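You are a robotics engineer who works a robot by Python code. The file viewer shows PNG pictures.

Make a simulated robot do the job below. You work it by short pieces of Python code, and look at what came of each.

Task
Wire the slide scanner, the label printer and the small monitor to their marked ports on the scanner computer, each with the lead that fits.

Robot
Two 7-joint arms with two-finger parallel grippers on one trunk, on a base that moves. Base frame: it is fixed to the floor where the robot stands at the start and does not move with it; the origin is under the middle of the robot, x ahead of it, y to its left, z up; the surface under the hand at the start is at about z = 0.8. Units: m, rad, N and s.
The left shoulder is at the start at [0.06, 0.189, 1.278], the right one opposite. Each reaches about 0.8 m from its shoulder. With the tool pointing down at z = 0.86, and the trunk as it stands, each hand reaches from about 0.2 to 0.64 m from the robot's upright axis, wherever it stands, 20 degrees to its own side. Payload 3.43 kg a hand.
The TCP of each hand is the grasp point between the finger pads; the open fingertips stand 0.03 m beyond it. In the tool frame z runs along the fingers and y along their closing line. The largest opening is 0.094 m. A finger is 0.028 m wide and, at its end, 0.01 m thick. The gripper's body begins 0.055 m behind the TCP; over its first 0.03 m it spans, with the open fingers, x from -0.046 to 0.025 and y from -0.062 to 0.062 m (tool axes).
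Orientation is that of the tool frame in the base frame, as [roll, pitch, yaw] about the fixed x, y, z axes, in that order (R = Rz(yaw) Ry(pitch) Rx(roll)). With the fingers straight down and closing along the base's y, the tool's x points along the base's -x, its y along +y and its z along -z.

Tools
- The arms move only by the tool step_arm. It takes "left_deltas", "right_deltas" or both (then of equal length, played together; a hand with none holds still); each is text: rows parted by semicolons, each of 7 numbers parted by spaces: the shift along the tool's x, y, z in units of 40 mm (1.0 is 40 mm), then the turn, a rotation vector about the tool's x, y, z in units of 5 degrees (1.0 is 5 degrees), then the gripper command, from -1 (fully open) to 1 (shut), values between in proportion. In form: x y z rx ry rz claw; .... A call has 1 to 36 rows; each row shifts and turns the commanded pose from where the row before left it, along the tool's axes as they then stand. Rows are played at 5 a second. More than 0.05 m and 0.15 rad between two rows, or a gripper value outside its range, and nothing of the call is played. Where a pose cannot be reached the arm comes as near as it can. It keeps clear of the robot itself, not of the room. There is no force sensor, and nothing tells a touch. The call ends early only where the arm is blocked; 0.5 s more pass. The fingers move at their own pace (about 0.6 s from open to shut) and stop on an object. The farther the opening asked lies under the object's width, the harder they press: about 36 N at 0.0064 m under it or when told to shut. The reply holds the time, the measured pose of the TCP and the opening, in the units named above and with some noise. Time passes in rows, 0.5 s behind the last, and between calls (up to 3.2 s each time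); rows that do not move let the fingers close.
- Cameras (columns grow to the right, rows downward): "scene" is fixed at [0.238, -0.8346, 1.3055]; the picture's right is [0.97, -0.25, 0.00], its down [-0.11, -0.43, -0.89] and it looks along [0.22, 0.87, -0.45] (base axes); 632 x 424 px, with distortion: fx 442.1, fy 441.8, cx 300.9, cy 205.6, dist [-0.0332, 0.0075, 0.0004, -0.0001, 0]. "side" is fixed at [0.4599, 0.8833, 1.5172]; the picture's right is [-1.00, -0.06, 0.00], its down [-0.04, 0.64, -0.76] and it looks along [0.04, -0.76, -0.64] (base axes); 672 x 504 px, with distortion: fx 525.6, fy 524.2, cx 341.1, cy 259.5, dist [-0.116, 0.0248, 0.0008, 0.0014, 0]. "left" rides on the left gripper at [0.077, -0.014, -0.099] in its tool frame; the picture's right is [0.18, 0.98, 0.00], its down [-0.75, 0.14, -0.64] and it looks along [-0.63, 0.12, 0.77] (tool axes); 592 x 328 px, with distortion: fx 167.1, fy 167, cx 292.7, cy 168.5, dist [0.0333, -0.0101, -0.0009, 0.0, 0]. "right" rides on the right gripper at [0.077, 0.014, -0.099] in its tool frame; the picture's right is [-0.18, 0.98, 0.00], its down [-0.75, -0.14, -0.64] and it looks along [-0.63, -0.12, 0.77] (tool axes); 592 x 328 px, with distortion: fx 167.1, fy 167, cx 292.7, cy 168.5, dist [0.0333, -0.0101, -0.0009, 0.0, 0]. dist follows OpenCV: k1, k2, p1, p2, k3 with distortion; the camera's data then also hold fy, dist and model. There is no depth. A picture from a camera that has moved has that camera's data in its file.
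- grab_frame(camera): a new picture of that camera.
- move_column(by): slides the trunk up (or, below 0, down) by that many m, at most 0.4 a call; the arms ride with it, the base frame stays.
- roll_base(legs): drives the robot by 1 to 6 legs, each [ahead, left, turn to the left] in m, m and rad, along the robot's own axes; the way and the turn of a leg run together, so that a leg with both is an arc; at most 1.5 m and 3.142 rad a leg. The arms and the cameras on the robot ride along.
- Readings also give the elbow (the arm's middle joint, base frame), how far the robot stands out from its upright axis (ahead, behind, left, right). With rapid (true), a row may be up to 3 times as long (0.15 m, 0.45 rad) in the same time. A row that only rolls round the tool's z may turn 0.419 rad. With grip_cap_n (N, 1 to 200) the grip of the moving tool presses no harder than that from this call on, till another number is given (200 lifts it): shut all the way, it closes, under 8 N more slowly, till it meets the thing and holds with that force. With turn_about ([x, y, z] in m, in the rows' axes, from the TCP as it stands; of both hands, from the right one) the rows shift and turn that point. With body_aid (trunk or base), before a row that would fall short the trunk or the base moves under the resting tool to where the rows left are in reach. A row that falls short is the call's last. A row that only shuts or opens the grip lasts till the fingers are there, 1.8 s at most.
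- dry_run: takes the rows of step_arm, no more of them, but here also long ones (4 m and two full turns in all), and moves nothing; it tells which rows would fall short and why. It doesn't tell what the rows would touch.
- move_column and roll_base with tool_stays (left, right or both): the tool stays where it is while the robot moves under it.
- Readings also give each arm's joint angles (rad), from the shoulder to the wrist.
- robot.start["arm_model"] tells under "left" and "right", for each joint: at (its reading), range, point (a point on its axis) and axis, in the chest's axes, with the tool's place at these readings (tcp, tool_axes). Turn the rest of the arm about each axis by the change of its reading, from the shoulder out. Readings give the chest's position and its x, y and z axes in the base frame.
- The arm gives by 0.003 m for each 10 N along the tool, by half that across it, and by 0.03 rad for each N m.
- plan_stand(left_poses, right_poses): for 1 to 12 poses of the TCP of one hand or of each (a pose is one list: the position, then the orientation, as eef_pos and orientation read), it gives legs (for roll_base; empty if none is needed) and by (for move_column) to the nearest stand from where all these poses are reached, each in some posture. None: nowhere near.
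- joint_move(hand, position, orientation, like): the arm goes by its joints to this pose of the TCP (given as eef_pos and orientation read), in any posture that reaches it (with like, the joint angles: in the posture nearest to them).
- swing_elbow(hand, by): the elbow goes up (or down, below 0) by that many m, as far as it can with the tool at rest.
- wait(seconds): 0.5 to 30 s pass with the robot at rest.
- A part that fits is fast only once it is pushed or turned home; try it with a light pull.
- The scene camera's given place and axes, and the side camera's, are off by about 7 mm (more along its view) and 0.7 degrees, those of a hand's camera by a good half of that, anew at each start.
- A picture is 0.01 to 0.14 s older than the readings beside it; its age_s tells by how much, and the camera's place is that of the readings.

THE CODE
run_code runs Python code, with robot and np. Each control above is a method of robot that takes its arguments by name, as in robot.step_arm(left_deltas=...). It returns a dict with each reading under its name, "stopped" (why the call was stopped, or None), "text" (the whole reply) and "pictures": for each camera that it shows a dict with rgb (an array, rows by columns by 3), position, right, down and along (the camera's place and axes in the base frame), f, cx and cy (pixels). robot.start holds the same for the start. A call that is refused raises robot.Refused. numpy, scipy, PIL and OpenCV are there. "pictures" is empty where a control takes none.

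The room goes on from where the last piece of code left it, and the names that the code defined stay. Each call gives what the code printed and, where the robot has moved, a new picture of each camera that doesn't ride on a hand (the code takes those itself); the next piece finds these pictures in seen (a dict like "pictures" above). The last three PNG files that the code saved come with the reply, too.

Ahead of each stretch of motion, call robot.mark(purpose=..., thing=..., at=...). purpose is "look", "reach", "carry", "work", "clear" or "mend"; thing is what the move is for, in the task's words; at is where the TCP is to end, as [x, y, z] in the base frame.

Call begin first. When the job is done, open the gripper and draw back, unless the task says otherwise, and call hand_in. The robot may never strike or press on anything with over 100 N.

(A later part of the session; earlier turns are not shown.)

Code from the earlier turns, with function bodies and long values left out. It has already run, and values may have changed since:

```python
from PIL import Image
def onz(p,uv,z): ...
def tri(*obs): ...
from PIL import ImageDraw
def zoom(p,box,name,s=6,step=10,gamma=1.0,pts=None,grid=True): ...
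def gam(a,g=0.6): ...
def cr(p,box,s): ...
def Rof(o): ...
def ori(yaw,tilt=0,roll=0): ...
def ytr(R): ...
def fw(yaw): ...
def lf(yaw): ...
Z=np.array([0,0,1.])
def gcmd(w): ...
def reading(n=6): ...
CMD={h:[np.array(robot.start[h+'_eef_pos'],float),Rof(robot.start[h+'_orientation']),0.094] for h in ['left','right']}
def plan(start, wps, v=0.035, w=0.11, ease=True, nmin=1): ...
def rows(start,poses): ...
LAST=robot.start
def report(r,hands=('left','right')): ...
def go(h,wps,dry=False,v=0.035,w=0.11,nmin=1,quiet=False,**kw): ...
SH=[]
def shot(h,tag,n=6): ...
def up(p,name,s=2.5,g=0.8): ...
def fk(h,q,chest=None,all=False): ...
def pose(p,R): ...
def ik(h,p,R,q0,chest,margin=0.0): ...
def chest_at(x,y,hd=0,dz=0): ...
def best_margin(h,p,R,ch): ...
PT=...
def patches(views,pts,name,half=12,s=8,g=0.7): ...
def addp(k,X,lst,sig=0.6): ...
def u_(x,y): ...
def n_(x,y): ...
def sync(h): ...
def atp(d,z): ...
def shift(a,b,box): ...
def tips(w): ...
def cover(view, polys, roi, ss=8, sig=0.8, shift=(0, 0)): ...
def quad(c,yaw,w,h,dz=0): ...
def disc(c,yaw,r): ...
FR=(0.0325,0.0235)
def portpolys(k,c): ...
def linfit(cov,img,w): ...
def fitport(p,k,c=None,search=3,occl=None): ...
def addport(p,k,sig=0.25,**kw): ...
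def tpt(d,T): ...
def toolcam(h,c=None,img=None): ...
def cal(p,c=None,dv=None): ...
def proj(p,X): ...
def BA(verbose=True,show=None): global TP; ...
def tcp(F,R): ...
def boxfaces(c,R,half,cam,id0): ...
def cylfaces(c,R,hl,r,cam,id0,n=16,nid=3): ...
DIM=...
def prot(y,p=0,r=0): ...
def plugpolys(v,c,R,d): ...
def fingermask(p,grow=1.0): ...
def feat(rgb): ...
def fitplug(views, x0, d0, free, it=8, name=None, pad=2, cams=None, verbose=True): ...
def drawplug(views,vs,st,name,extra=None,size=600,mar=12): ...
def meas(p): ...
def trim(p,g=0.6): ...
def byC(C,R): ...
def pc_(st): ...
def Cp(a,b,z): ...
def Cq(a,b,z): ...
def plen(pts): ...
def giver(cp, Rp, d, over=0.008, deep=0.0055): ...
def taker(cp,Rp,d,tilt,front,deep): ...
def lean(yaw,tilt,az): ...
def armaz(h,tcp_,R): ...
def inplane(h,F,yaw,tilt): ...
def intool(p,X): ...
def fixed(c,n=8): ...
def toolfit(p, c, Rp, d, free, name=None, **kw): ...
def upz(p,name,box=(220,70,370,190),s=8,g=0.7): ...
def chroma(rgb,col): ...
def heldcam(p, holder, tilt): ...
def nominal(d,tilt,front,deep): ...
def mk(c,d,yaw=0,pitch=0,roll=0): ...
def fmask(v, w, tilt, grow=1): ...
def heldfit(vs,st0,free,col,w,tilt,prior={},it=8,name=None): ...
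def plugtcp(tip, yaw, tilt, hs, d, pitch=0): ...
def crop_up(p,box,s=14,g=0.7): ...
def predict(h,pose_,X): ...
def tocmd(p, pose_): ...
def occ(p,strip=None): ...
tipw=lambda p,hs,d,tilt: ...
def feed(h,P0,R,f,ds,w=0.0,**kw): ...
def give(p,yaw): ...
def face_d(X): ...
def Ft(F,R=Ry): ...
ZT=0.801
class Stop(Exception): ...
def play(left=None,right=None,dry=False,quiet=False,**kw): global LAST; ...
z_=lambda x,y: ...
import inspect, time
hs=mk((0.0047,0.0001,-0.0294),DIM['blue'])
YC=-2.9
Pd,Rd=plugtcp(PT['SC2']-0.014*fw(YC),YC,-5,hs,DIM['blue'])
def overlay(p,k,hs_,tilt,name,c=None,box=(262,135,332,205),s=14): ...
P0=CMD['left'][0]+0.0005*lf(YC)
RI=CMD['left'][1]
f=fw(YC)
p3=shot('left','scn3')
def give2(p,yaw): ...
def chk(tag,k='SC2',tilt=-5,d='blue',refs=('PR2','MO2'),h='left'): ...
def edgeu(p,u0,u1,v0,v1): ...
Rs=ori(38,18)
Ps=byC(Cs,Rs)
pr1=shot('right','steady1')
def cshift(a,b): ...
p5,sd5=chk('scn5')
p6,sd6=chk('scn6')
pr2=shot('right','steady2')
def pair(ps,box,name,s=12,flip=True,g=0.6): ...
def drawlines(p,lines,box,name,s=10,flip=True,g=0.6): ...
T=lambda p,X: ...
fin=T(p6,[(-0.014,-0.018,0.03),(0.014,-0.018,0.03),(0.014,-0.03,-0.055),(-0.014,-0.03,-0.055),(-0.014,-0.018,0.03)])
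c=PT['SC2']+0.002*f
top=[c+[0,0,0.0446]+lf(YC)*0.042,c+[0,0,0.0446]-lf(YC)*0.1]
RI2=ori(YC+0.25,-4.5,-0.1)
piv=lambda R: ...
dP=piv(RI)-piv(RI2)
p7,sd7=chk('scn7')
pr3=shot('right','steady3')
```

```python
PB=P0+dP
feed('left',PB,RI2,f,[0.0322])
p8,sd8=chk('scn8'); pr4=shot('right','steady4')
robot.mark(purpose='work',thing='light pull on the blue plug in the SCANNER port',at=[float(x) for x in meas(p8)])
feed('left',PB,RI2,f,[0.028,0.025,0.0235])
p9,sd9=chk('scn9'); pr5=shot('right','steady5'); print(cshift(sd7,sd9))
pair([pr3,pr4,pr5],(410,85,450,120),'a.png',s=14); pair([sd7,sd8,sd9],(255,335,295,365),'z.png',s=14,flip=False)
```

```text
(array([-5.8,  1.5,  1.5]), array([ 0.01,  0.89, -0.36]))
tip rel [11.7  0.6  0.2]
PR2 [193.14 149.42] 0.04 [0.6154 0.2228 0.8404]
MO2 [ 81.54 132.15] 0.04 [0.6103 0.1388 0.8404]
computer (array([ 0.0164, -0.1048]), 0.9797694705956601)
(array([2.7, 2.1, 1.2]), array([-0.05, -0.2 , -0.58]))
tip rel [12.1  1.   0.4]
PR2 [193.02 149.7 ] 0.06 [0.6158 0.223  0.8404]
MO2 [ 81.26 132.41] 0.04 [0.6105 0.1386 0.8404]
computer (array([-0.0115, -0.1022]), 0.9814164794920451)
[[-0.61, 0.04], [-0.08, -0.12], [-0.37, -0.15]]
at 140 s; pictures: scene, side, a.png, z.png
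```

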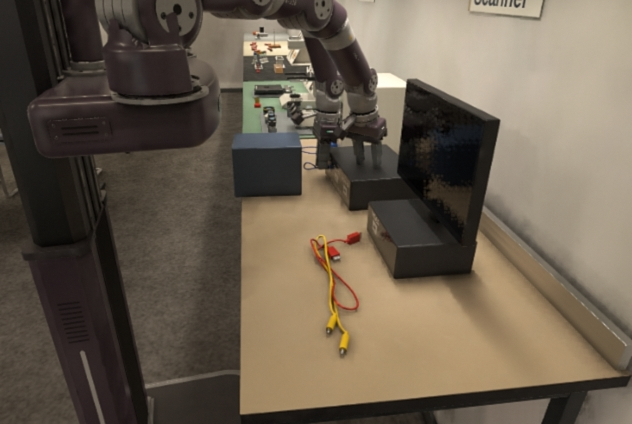

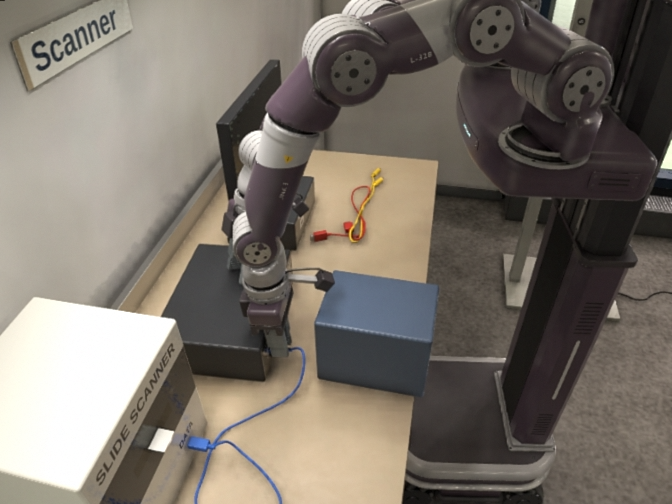

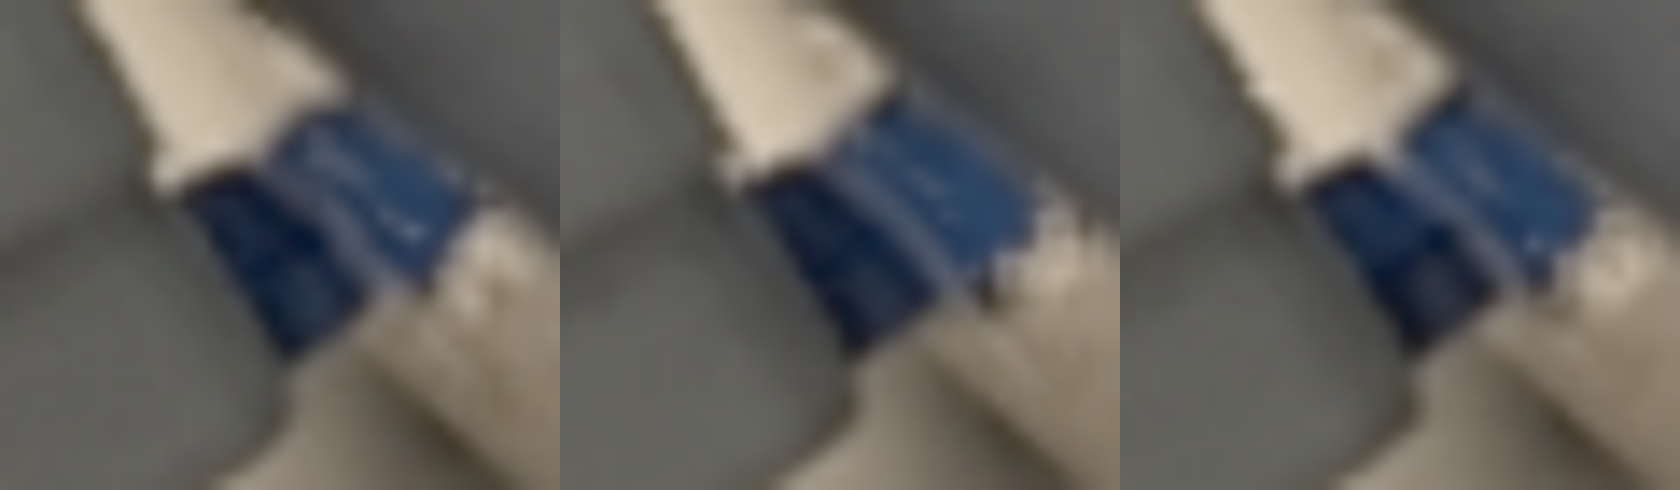

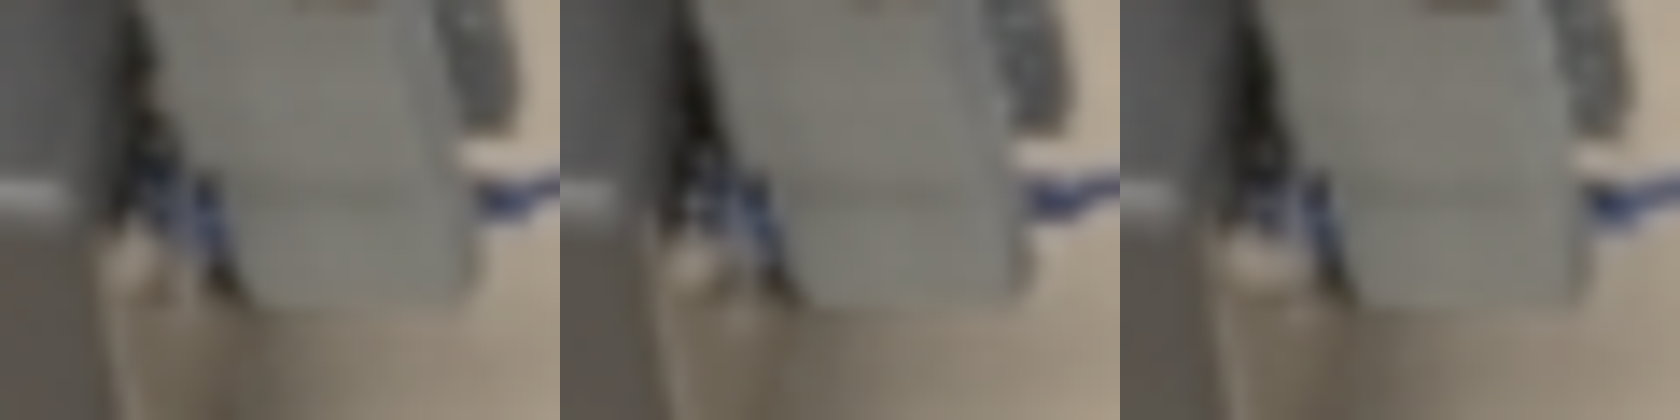

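```python
sc1=fixed('scene',16); sd10=fixed('side',16)
zoom(sc1,(295,222,375,362),'a.png',s=9,gamma=0.8,grid=True)
zoom(sd10,(305,160,395,250),'b.png',s=12,gamma=0.9,grid=True)
h4=[p for p in SH if p['tag']=='heap4'][0]; up(h4,'c.png')
```

```text
at 140 s; pictures: a.png, b.png, c.png
```

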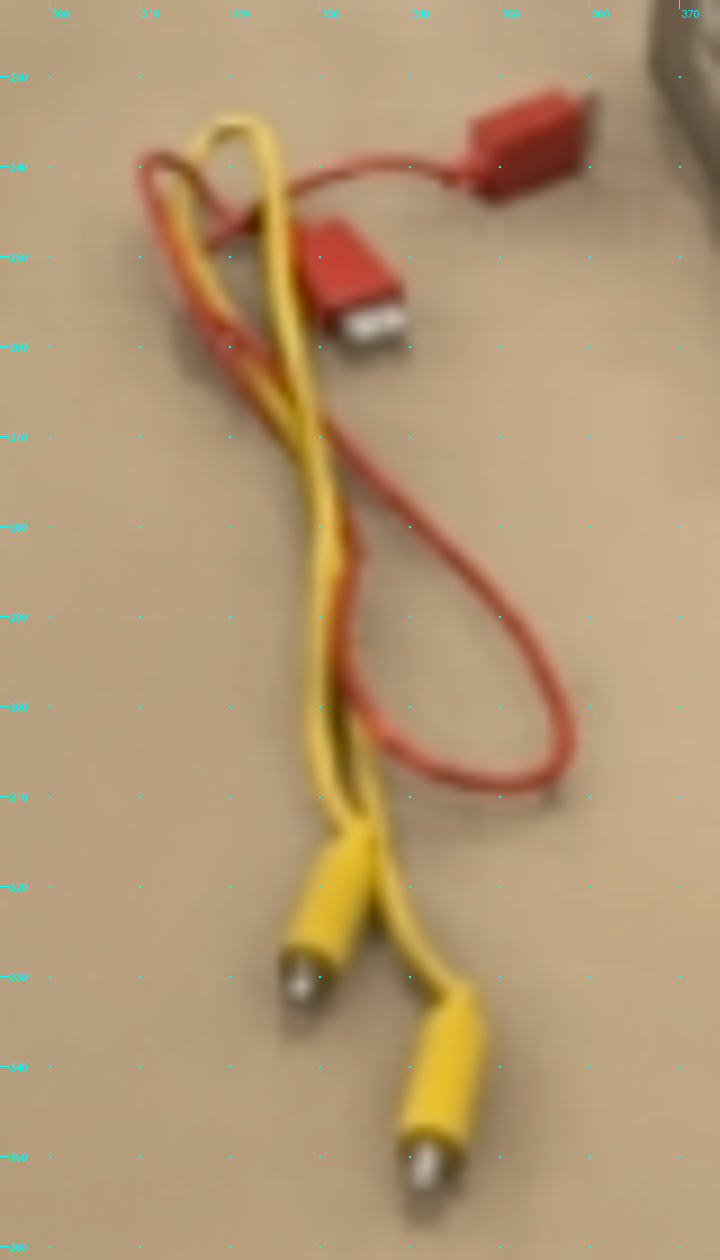

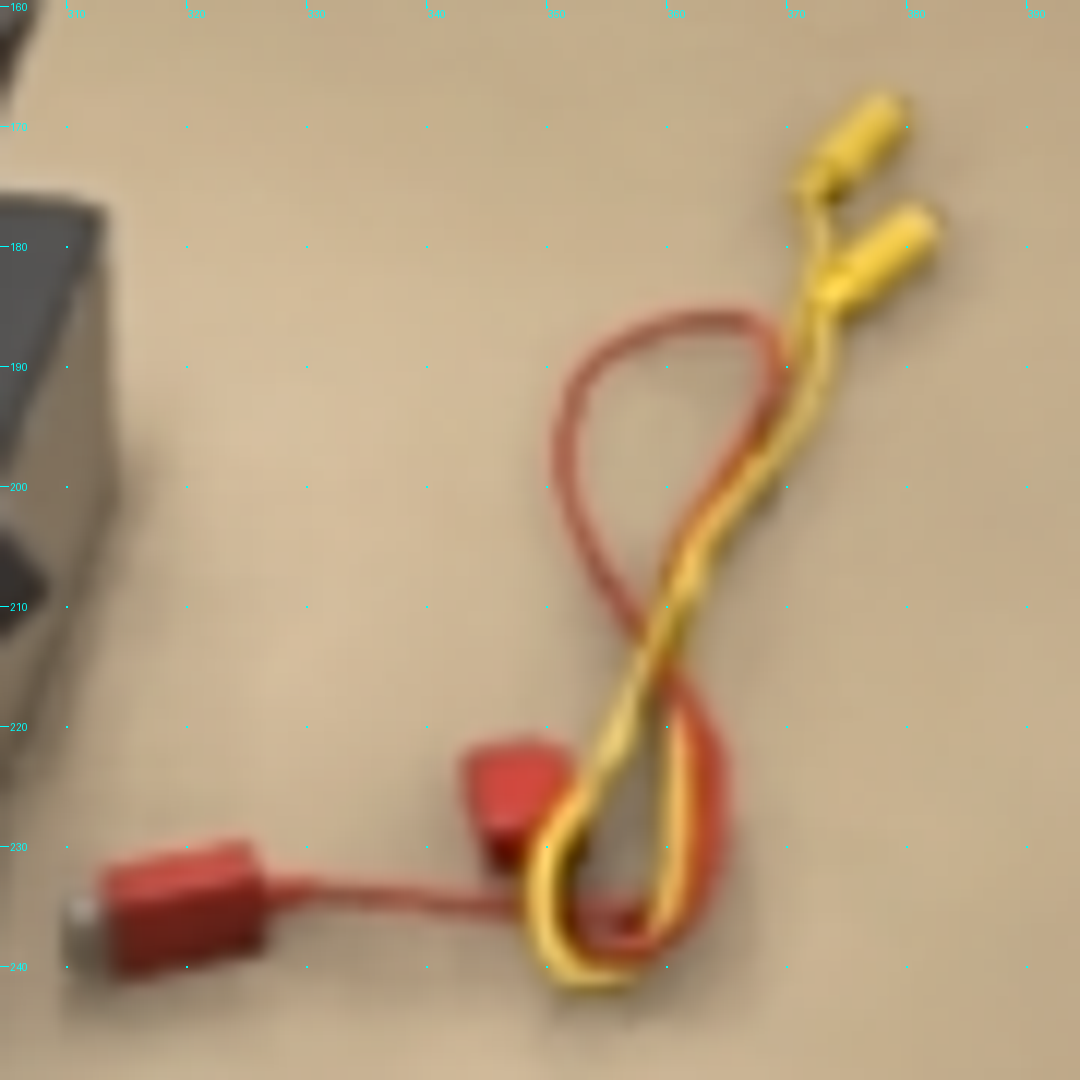

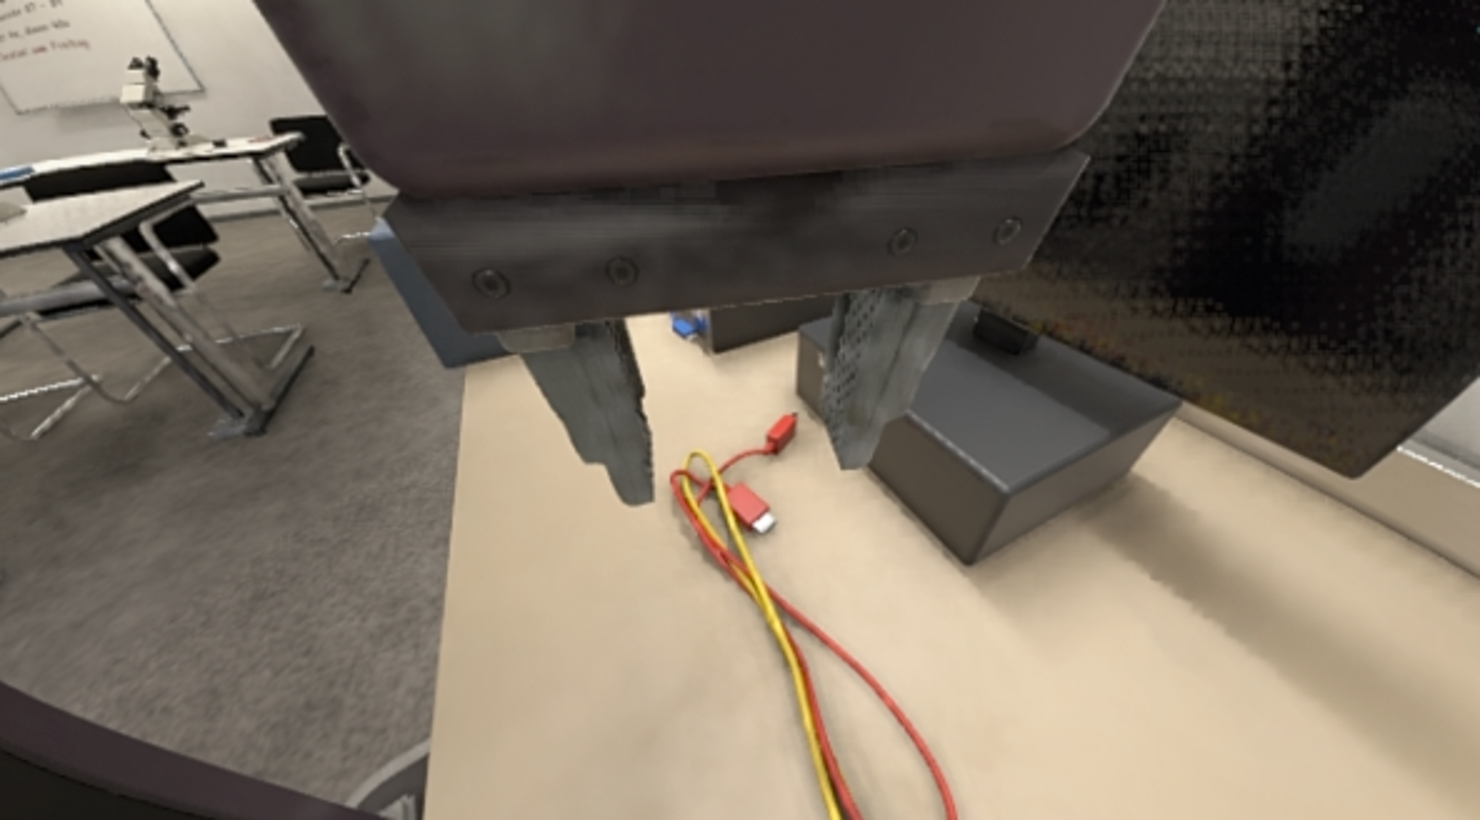

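```python
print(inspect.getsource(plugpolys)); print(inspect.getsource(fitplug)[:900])
cs,cd=cal(sc1),cal(sd10)
for n,a,b in (('y1 rear',(334.5,315),(374,183.7)),('y1 front',(328.5,328.5),(381,178.2)),('y2 rear',(345.3,333.5),(373.5,174)),('y2 front',(342.3,349),(378.3,168.8)),('rE rear',(347.5,240),(326,234.5)),('rE front',(358,236),(313.5,236.5)),('rF front',(335,256),(348,224))):
    print(n,tri((cs,a),(cd,b)))
```

```text
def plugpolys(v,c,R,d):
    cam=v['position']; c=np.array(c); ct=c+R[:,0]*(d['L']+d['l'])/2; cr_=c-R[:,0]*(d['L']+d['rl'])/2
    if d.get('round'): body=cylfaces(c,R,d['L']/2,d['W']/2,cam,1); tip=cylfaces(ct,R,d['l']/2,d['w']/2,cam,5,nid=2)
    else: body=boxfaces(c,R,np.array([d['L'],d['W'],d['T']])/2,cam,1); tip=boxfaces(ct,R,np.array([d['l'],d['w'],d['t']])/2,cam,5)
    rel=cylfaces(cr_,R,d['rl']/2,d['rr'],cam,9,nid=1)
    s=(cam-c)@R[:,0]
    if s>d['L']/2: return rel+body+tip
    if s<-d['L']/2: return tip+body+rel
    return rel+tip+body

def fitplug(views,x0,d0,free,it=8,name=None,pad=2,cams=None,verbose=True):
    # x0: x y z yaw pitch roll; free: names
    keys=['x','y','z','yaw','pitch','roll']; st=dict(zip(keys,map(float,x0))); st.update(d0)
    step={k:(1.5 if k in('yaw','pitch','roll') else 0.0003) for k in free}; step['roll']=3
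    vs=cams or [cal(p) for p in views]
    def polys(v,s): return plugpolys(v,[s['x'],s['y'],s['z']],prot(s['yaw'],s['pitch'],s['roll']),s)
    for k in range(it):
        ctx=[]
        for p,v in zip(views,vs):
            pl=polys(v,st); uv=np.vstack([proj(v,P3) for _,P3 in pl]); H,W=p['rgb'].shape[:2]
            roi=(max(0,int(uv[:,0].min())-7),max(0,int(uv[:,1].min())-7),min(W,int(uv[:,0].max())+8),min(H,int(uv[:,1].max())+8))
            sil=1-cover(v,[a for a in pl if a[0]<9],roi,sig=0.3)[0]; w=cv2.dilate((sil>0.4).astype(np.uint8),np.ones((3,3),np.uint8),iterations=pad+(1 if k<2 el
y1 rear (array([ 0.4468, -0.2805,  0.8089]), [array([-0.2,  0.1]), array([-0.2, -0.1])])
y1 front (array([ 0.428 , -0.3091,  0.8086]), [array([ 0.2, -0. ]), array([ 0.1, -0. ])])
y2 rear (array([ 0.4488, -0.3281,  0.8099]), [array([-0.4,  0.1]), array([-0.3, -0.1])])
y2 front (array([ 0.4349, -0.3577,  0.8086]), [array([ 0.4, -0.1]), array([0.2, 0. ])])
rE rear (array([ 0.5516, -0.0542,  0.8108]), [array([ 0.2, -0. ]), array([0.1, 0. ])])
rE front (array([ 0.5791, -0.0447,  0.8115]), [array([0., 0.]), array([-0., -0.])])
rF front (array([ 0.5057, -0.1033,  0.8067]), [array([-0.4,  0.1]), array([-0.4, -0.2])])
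at 140 s; pictures: none, as the robot has not moved
```

```python
y1=fitplug([sc1,sd10],[0.4374,-0.2948,0.808,-123,0,0],DIM['yellow'],['x','y','z','yaw','L','W','l','w'],name='a.png')
y2=fitplug([sc1,sd10],[0.4418,-0.3429,0.808,-115,0,0],DIM['yellow'],['x','y','z','yaw','L','W','l','w'],name='b.png')
rE=fitplug([sc1,sd10],[0.5654,-0.0495,0.8115,19,0,90],DIM['red'],['x','y','z','yaw','L','W','T'],name='c.png')
```

```text
{'x': 0.4397, 'y': -0.2913, 'z': 0.8052, 'yaw': -121.0807, 'pitch': 0.0, 'roll': 0.0, 'L': 0.0337, 'W': 0.0142, 'l': 0.0099, 'w': 0.0021} rms 11.45
{'x': 0.4424, 'y': -0.3405, 'z': 0.8059, 'yaw': -114.784, 'pitch': 0.0, 'roll': 0.0, 'L': 0.038, 'W': 0.0118, 'l': 0.0095, 'w': 0.0064} rms 7.69
{'x': 0.5655, 'y': -0.0494, 'z': 0.8115, 'yaw': 20.8739, 'pitch': 0.0, 'roll': 90.0, 'L': 0.0274, 'W': 0.0181, 'T': 0.0093} rms 5.17
at 140 s; pictures: a.png, b.png, c.png
```

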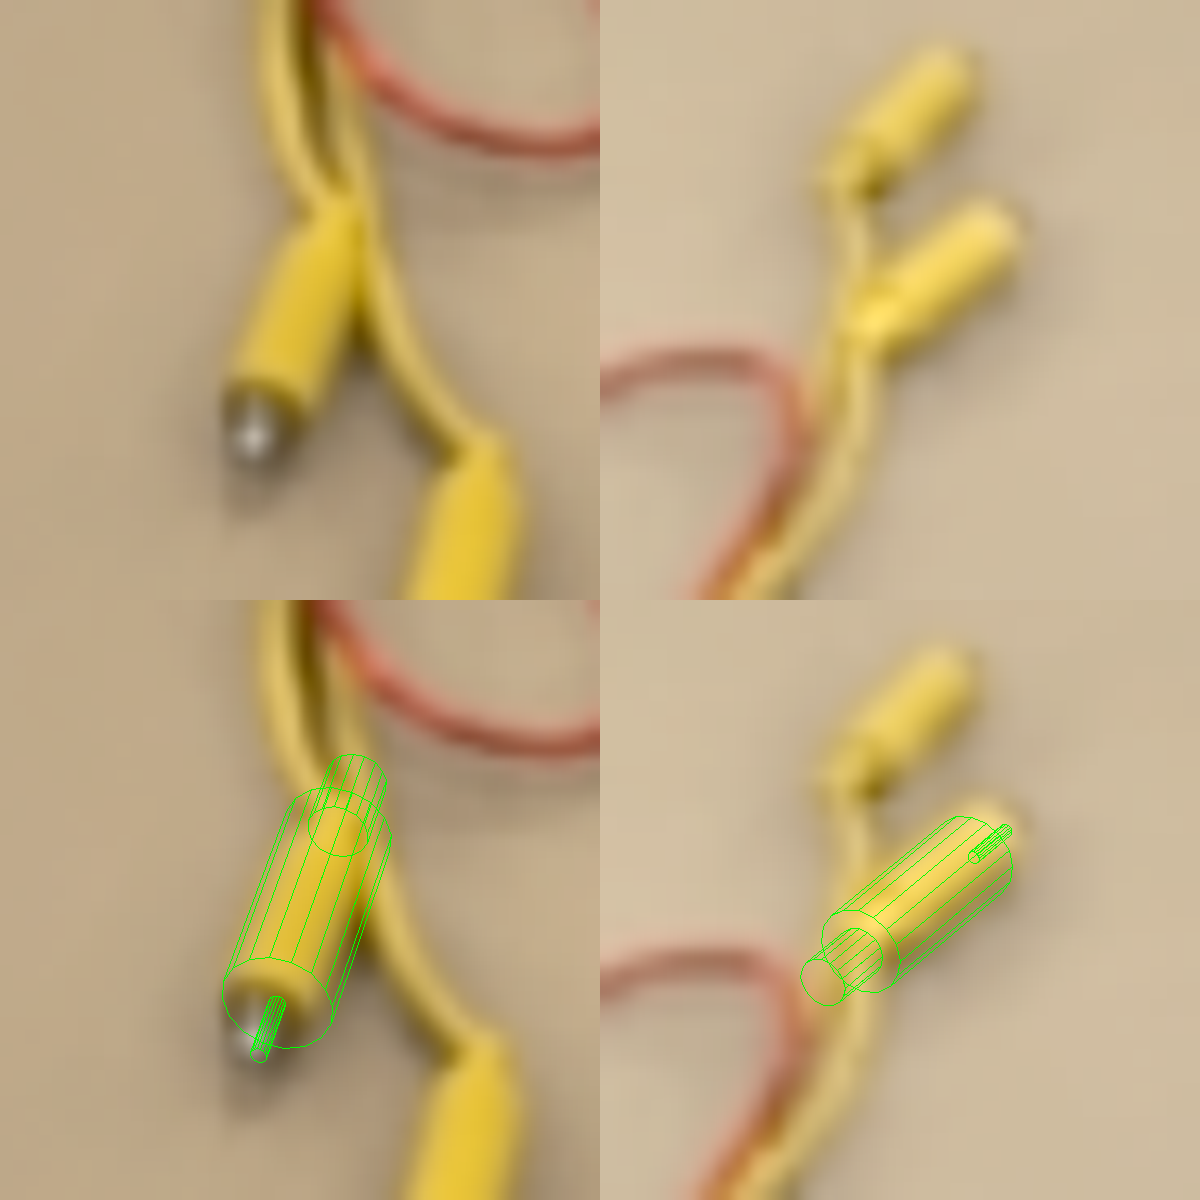

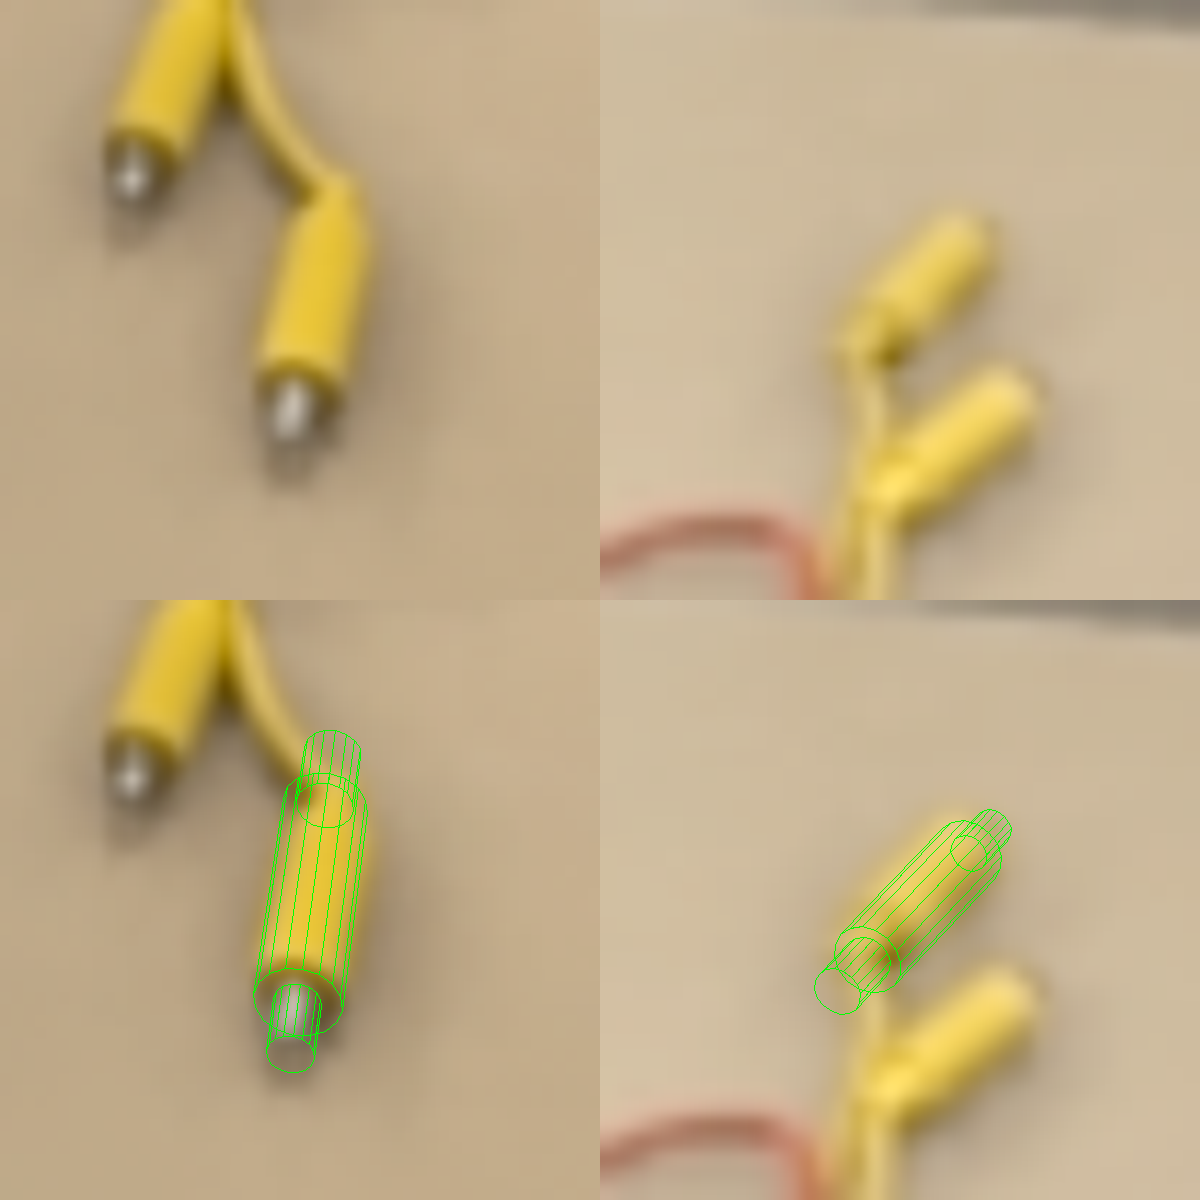

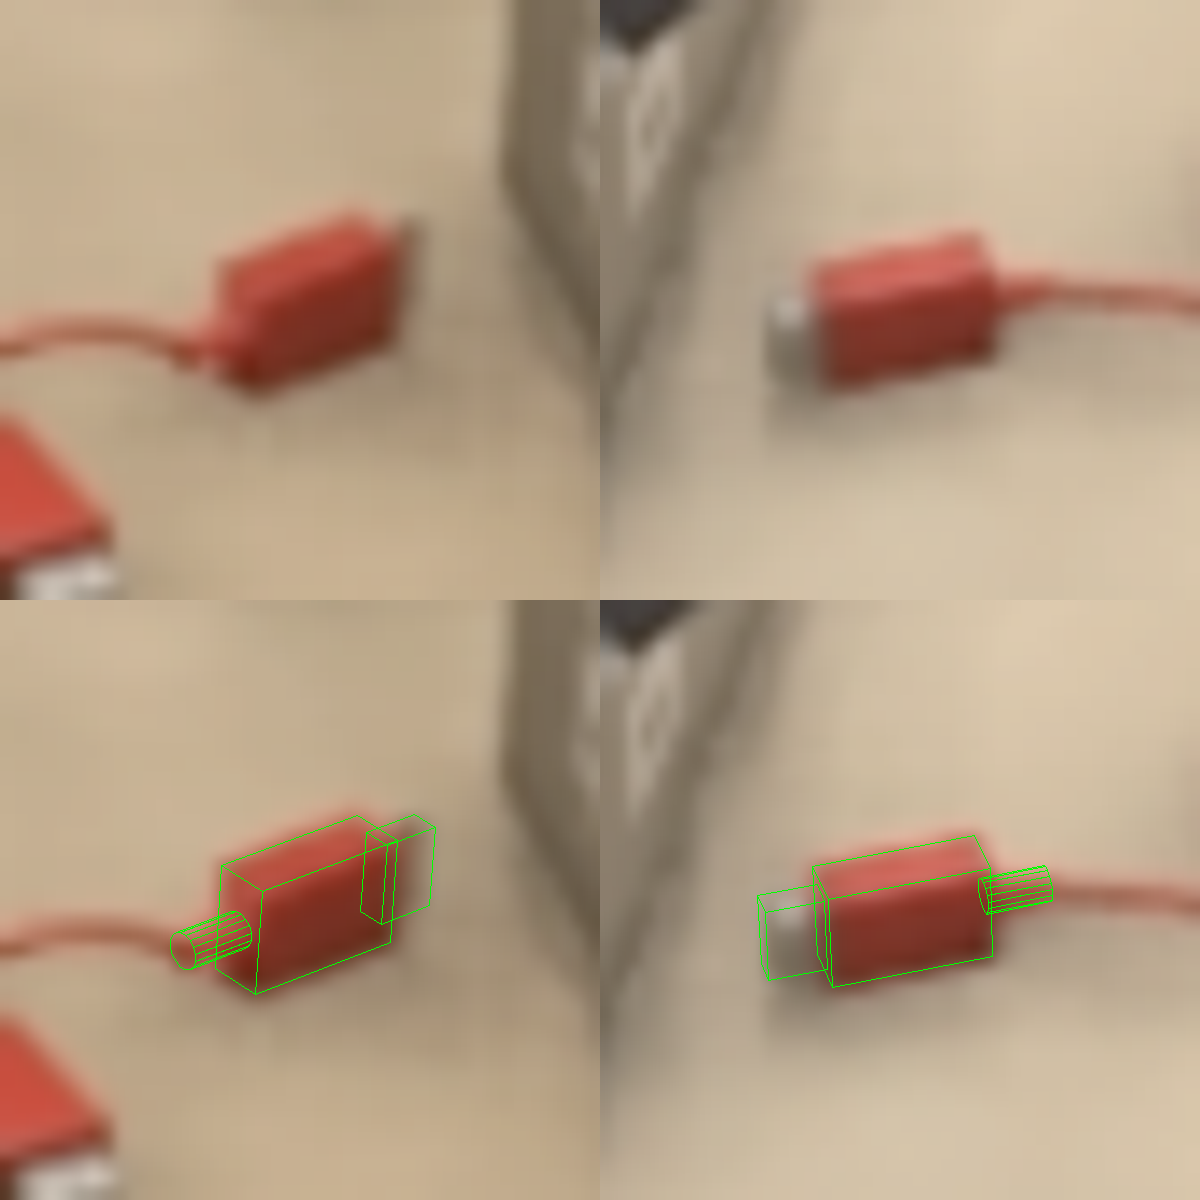

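```python
DIM['yellow'].update(L=0.029,W=0.013,l=0.009,w=0.005,rl=0.009,rr=0.0035)
YC=-3.4
cy1=np.array([0.436,-0.297,ZT+0.0065]); Ry=ori(-122,-5)
Pg=tcp(cy1-0.005*fw(-122)+Z*(0.004-0.0065),Ry); print(Pg)
def trace(h,pl_,step=2):
    q=np.array(LAST[h+'_joint angles']); ch=(np.array(LAST['chest position']),np.array(LAST['chest axes']).T)
    for i,w in enumerate(pl_):
        q,e=ik(h,w[0],w[1],q,ch)
        if i%step==0 or i==len(pl_)-1: A=fk(h,q,all=True); print(i,w[0].round(3),q.round(2),round(e,4),'elbow',A[3].round(2))
    return q
a=inplane('right',(0.64,0.12,0.925),25,14); b=inplane('right',(0.53,-0.05,0.935),-30,6); c=inplane('right',(0.455,-0.23,0.90),-100,2)
wr=[(Ps+[-0.003,-0.003,0.015],Rs,0.04),(*a,0.04),(*b,0.035),(*c,0.03),(Pg+[0,0,0.03],Ry,0.024)]
prr=plan(CMD['right'],wr,w=0.135); print(len(prr)); trace('right',prr); play(right=prr,dry=True)
```

```text
[ 0.4373 -0.295   0.8349]
24
0 [0.682 0.171 0.924] [-0.65  1.37  0.13  0.86  0.02  0.46 -0.03] 0.0 elbow [0.46 0.   1.29]
2 [0.651 0.136 0.95 ] [-0.63  1.12  0.25  1.14  0.    0.37  0.12] 0.0 elbow [ 0.45 -0.01  1.35]
4 [0.611 0.085 0.958] [-0.6   0.93  0.36  1.39 -0.03  0.24  0.36] 0.0 elbow [ 0.45 -0.02  1.38]
6 [0.579 0.037 0.962] [-0.55  0.79  0.46  1.56 -0.09  0.15  0.64] 0.0 elbow [ 0.44 -0.04  1.41]
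8 [ 0.55  -0.008  0.964] [-0.49  0.68  0.55  1.68 -0.11  0.09  0.86] 0.0 elbow [ 0.44 -0.06  1.42]
10 [ 0.527 -0.052  0.965] [-0.4   0.6   0.62  1.77  0.04  0.04  0.89] 0.0 elbow [ 0.44 -0.09  1.43]
12 [ 0.507 -0.092  0.963] [-0.31  0.54  0.69  1.84  0.07 -0.02  1.03] 0.0 elbow [ 0.44 -0.11  1.43]
14 [ 0.49  -0.13   0.958] [-0.2   0.5   0.76  1.88  0.04 -0.08  1.23] 0.0 elbow [ 0.44 -0.14  1.43]
16 [ 0.475 -0.168  0.949] [-0.07  0.5   0.8   1.9   0.02 -0.13  1.39] 0.0 elbow [ 0.45 -0.17  1.43]
18 [ 0.461 -0.206  0.938] [ 0.08  0.52  0.83  1.9  -0.   -0.16  1.52] 0.0 elbow [ 0.45 -0.2   1.42]
20 [ 0.449 -0.248  0.918] [ 0.27  0.61  0.82  1.88 -0.14 -0.2   1.73] 0.0 elbow [ 0.45 -0.25  1.4 ]
22 [ 0.439 -0.287  0.874] [ 0.47  0.82  0.75  1.78 -0.33 -0.24  1.94] 0.0 elbow [ 0.45 -0.31  1.35]
23 [ 0.437 -0.295  0.865] [ 0.51  0.87  0.74  1.76 -0.37 -0.25  1.98] 0.0 elbow [ 0.45 -0.32  1.34]
every row is in reach
at 140 s; pictures: scene, side
```

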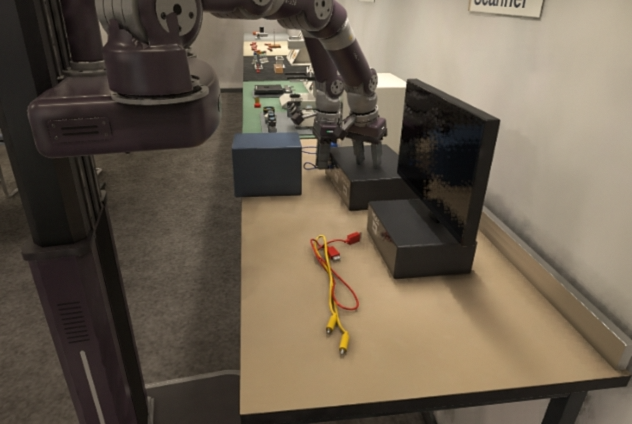

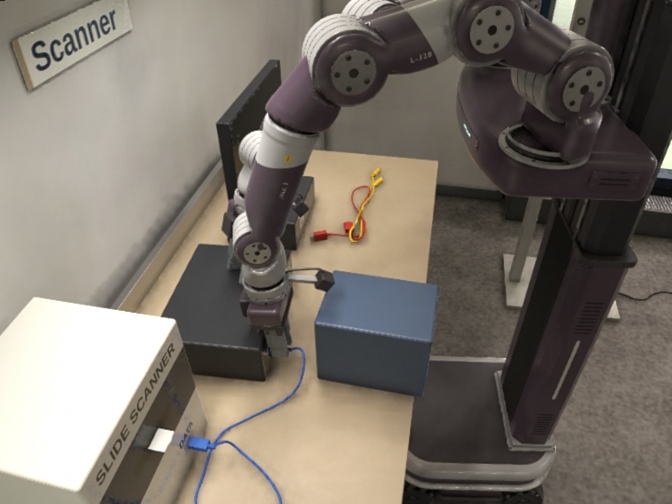

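```python
from scipy.spatial import cKDTree
def boxpts(lo,hi,s=0.008):
    g=np.meshgrid(*[np.linspace(a,b,max(2,int((b-a)/s)+1)) for a,b in zip(lo,hi)],indexing='ij'); return np.stack([x.ravel() for x in g],1)
def sph(c,r,n=60):
    i=np.arange(n)+.5; ph=np.arccos(1-2*i/n); th=np.pi*(1+5**.5)*i; return np.array(c)+r*np.stack([np.cos(th)*np.sin(ph),np.sin(th)*np.sin(ph),np.cos(ph)],1)
def handpts(h,P,R,w=0.03):
    s=-1 if h=='left' else 1
    X=np.vstack([boxpts((-0.026,-0.065,-0.125),(0.026,0.065,-0.055)),boxpts((-0.047,-0.022,-0.11),(-0.026,0.022,-0.06)),sph((0.086,s*0.016,-0.109),0.022),boxpts((0.03,s*0.01-0.005,-0.145),(0.08,s*0.01+0.005,-0.115)),
      boxpts((-0.014,w/2,-0.055),(0.014,w/2+0.019,0.01),0.005),boxpts((-0.014,-w/2-0.019,-0.055),(0.014,-w/2,0.01),0.005),boxpts((-0.014,w/2,0.01),(0.014,w/2+0.011,0.03),0.005),boxpts((-0.014,-w/2-0.011,0.01),(0.014,-w/2,0.03),0.005)]+[sph((0,0,z),0.043) for z in (-0.145,-0.175,-0.205)])
    return np.array(P)+X@R.T
def armpts(h,P,R,w=0.03,q0=None,ch=None):
    ch=ch or (np.array(LAST['chest position']),np.array(LAST['chest axes']).T)
    q,e=ik(h,np.array(P),R,np.array(LAST[h+'_joint angles']) if q0 is None else q0,ch); A=fk(h,q,ch,all=True)
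    X=[handpts(h,P,R,w)]+[sph(c,0.047) for c in np.linspace(A[5],A[4],7)]+[sph(c,0.06) for c in np.r_[np.linspace(A[4],A[3],3),np.linspace(A[3],A[2],4)]]
    return np.vstack(X),q,e
def clear(A,B): d,i=cKDTree(A).query(B); j=d.argmin(); return round(d[j],3),B[j].round(3)
qR=np.array([-0.7,1.2,0.2,1.2,0,0.6,0.3])
AR,q,e=armpts('right',(0.592,0.224,0.866),ori(-3.4,-5),0.013,qR); print(q.round(2),e)
for C,yw,tl in (((0.715,0.285),-60,0),((0.72,0.27),-60,0),((0.72,0.27),-80,0),((0.70,0.30),-60,0),((0.71,0.29),-45,0),((0.71,0.29),-75,0)):
    AL,q,e=armpts('left',(*C,0.915),ori(yw,tl),0.04); print(C,yw,q.round(2),round(e,4),clear(AL,AR),AL[:3000,1].max().round(3))
```

```text
[-0.8   1.84 -0.21  0.53  0.08  0.96  0.81] 0.08904327316782916
(0.715, 0.285) -60 [ 0.18  1.24  0.29  0.87 -0.    0.73 -1.23] 0.0 (np.float64(0.014), array([0.65 , 0.243, 0.971])) 0.373
(0.72, 0.27) -60 [ 0.15  1.26  0.29  0.86 -0.    0.74 -1.2 ] 0.0 (np.float64(0.01), array([0.65 , 0.243, 0.971])) 0.358
(0.72, 0.27) -80 [ 0.15  1.26  0.29  0.86 -0.    0.74 -1.55] 0.0 (np.float64(0.01), array([0.65 , 0.243, 0.971])) 0.373
(0.7, 0.3) -60 [ 0.22  1.19  0.34  0.93 -0.    0.68 -1.26] 0.0 (np.float64(0.003), array([0.631, 0.287, 0.971])) 0.388
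(0.71, 0.29) -45 [ 0.2   1.23  0.31  0.9  -0.    0.71 -0.98] 0.0 (np.float64(0.011), array([0.65 , 0.243, 0.971])) 0.361
(0.71, 0.29) -75 [ 0.2   1.23  0.29  0.91 -0.    0.71 -1.5 ] 0.0001 (np.float64(0.007), array([0.65 , 0.243, 0.971])) 0.39
at 140 s; pictures: none, as the robot has not moved
```

```python
robot.mark(purpose='clear',thing='blue USB plug in the SCANNER port',at=[0.60,0.307,0.94])
Pn=PB+f*0.0258
play(left=[[Pn,RI2,0.0],[Pn,RI2,0.03],[Pn,RI2,0.03]],quiet=True)
wl=[(Pn+[-0.003,0,0.035],RI2,0.03),((0.605,0.308,0.945),ori(-8,-3),0.035),((0.66,0.30,0.955),ori(-35,0),0.04),((0.72,0.29,0.94),ori(-60,0),0.04)]
pll=plan(CMD['left'],wl,v=0.02,w=0.08); print(len(pll))
play(left=pll,right=prr,dry=True)
robot.mark(purpose='reach',thing='yellow lead, first plug',at=[float(x) for x in Pg+[0,0,0.03]])
play(left=pll,right=prr)
ph=shot('right','y1hover'); up(ph,'a.png'); upz(ph,'b.png',box=(230,60,370,180))
```

```text
18
every row is in reach
left t 147.6 pos [0.7201 0.2903 0.9413] ytr [-60.1  -0.2   0. ] err mm [0.1 0.3 1.3] rot [ 0.22  0.09 -0.08] grip 0.0397 stopped None
right t 147.6 pos [ 0.4362 -0.2936  0.8614] ytr [-122.    -5.1    0.3] err mm [-1.1  1.4 -3.5] rot [-0.08 -0.32  0.01] grip 0.0247 stopped None
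at 148 s; pictures: scene, side, a.png, b.png
```

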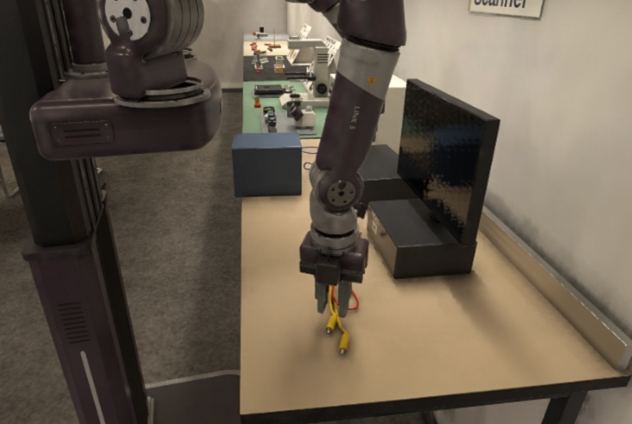

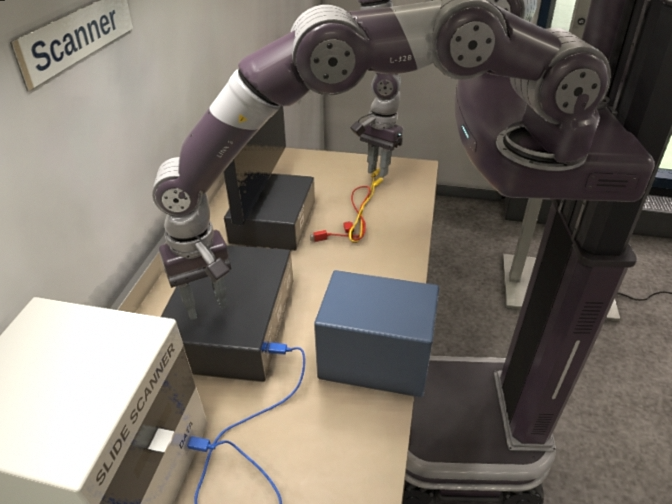

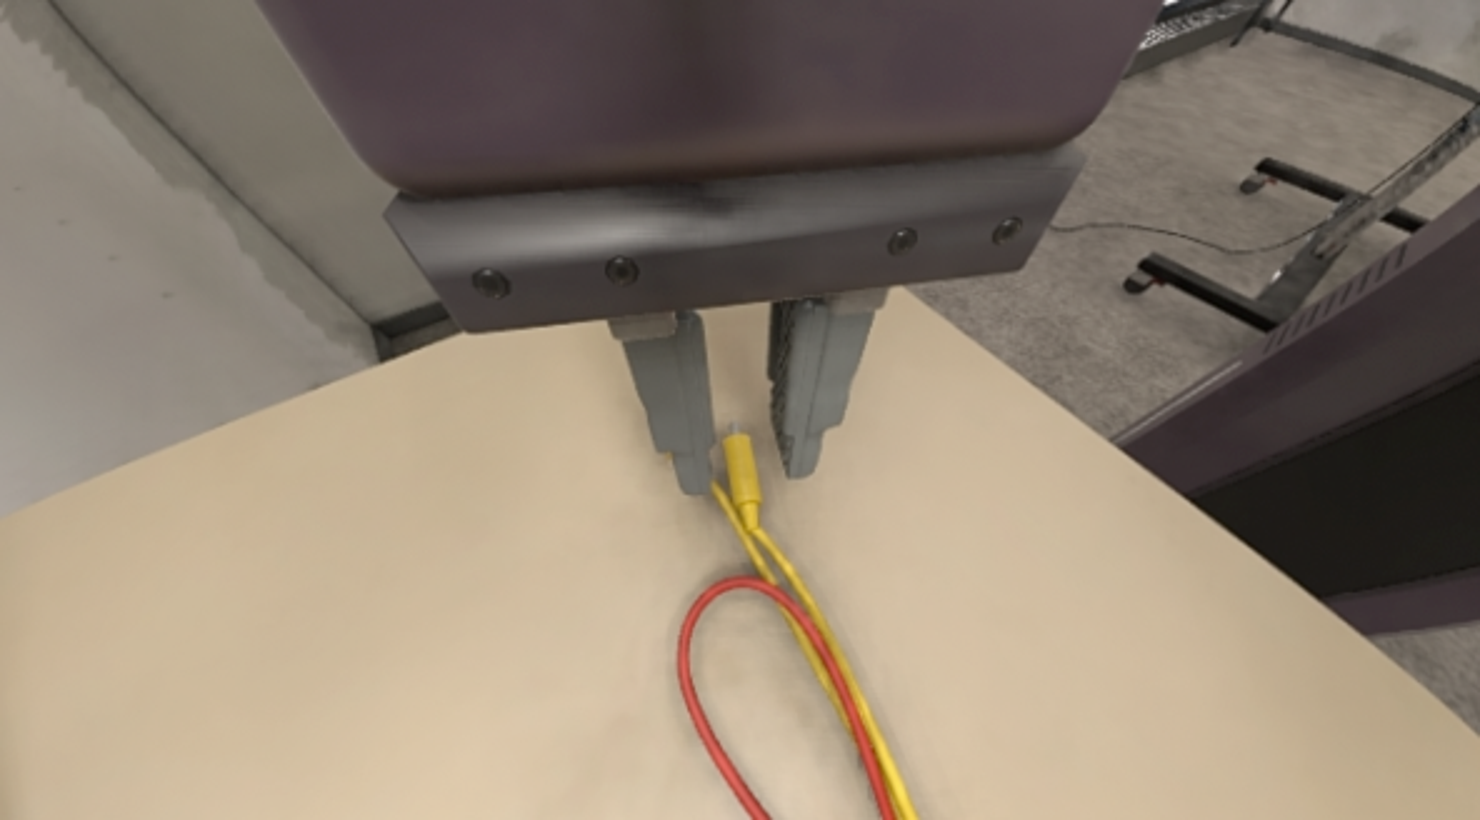

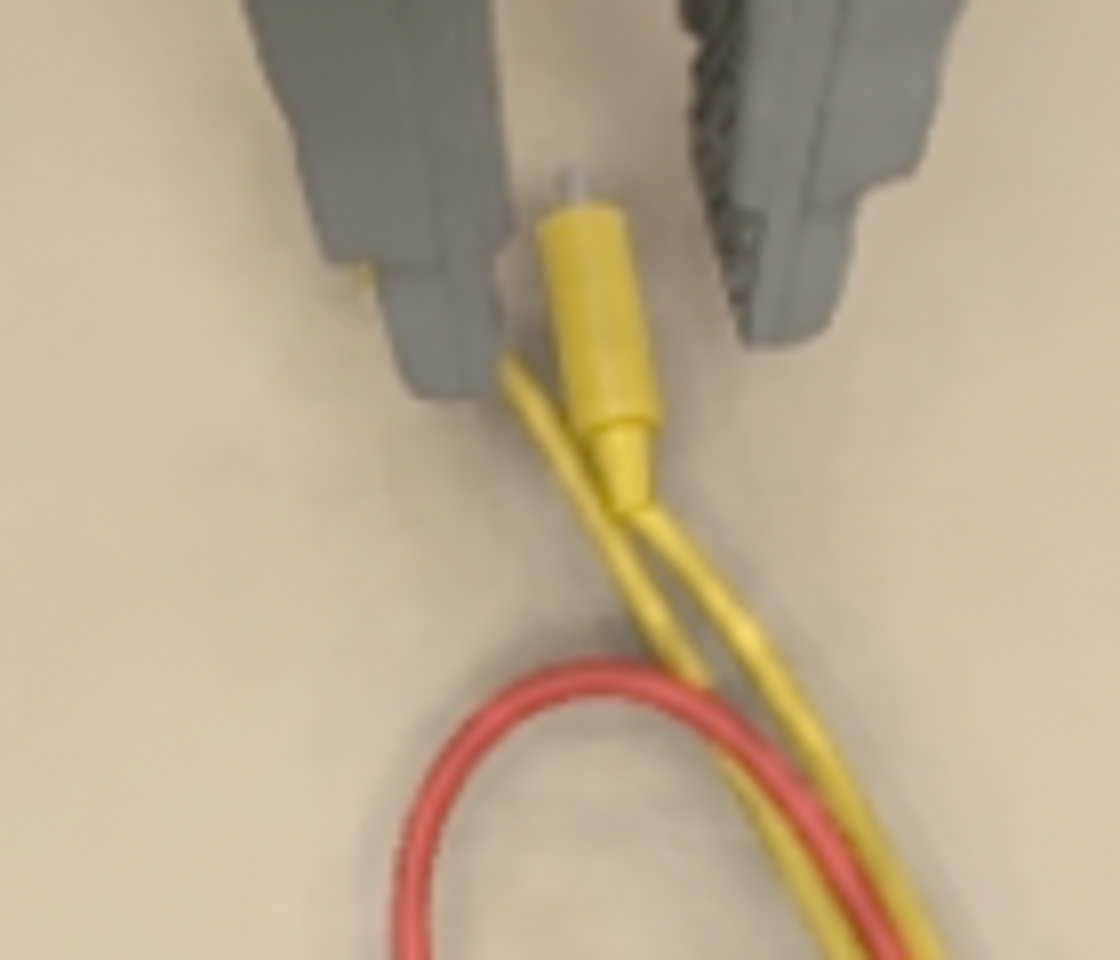

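```python
print(give(ph,-122), LAST['right_joint angles'], LAST['chest position'], fk('right',np.array(LAST['right_joint angles']))[0])
y1=fitplug([ph],[0.436,-0.297,ZT+0.0065,-122,0,0],DIM['yellow'],['x','y','yaw','L','W'],name='a.png')
v=cal(ph); B=lambda x,y:(370-x/8-.5,180-y/8-.5)
cy=pc_(y1); Rp=prot(y1['yaw'])
for n,uv,z in (('strand',B(505,355),0.002),('strand',B(560,430),0.002),('strand',B(610,530),0.002),('bodyfrontL',B(540,228),0.0065),('bodyfrontR',B(624,215),0.0065),('rearL',B(578,440),0.0065),('rearR',B(660,425),0.0065),('pin',B(570,170),0.0065),('relief end',B(632,515),0.0065)):
    print(n,(Rp.T@(onz(v,uv,ZT+z)-cy)*1000).round(1))
sc2=fixed('scene'); print(tri((v,B(582,222)),(cal(sc2),(328.5,328.8))))
```

```text
(array([-0.5, -1. , -3.1]), array([0.32, 0.1 , 0.01])) [0.513, 0.768, 0.895, 1.672, -0.419, -0.223, 2.025] [0.1512, -0.0, 1.2739] [ 0.4361 -0.2942  0.8629]
{'x': 0.438, 'y': -0.2953, 'z': 0.8075, 'yaw': -124.4505, 'pitch': 0.0, 'roll': 0.0, 'L': 0.0273, 'W': 0.0175} rms 10.56
strand [ 0.4 10.3 -4.5]
strand [-10.7   4.3  -4.5]
strand [-23.9  -0.3  -4.5]
bodyfrontL [16.1  3.9  0. ]
bodyfrontR [16.6 -7.8  0. ]
rearL [-13.9   2.4   0. ]
rearR [-13.4  -8.    0. ]
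pin [24.7 -1.3  0. ]
relief end [-23.8  -2.9   0. ]
(array([ 0.4276, -0.308 ,  0.8071]), [array([ 0.4, -0.1]), array([-0.3, -0.1])])
at 148 s; pictures: a.png
```

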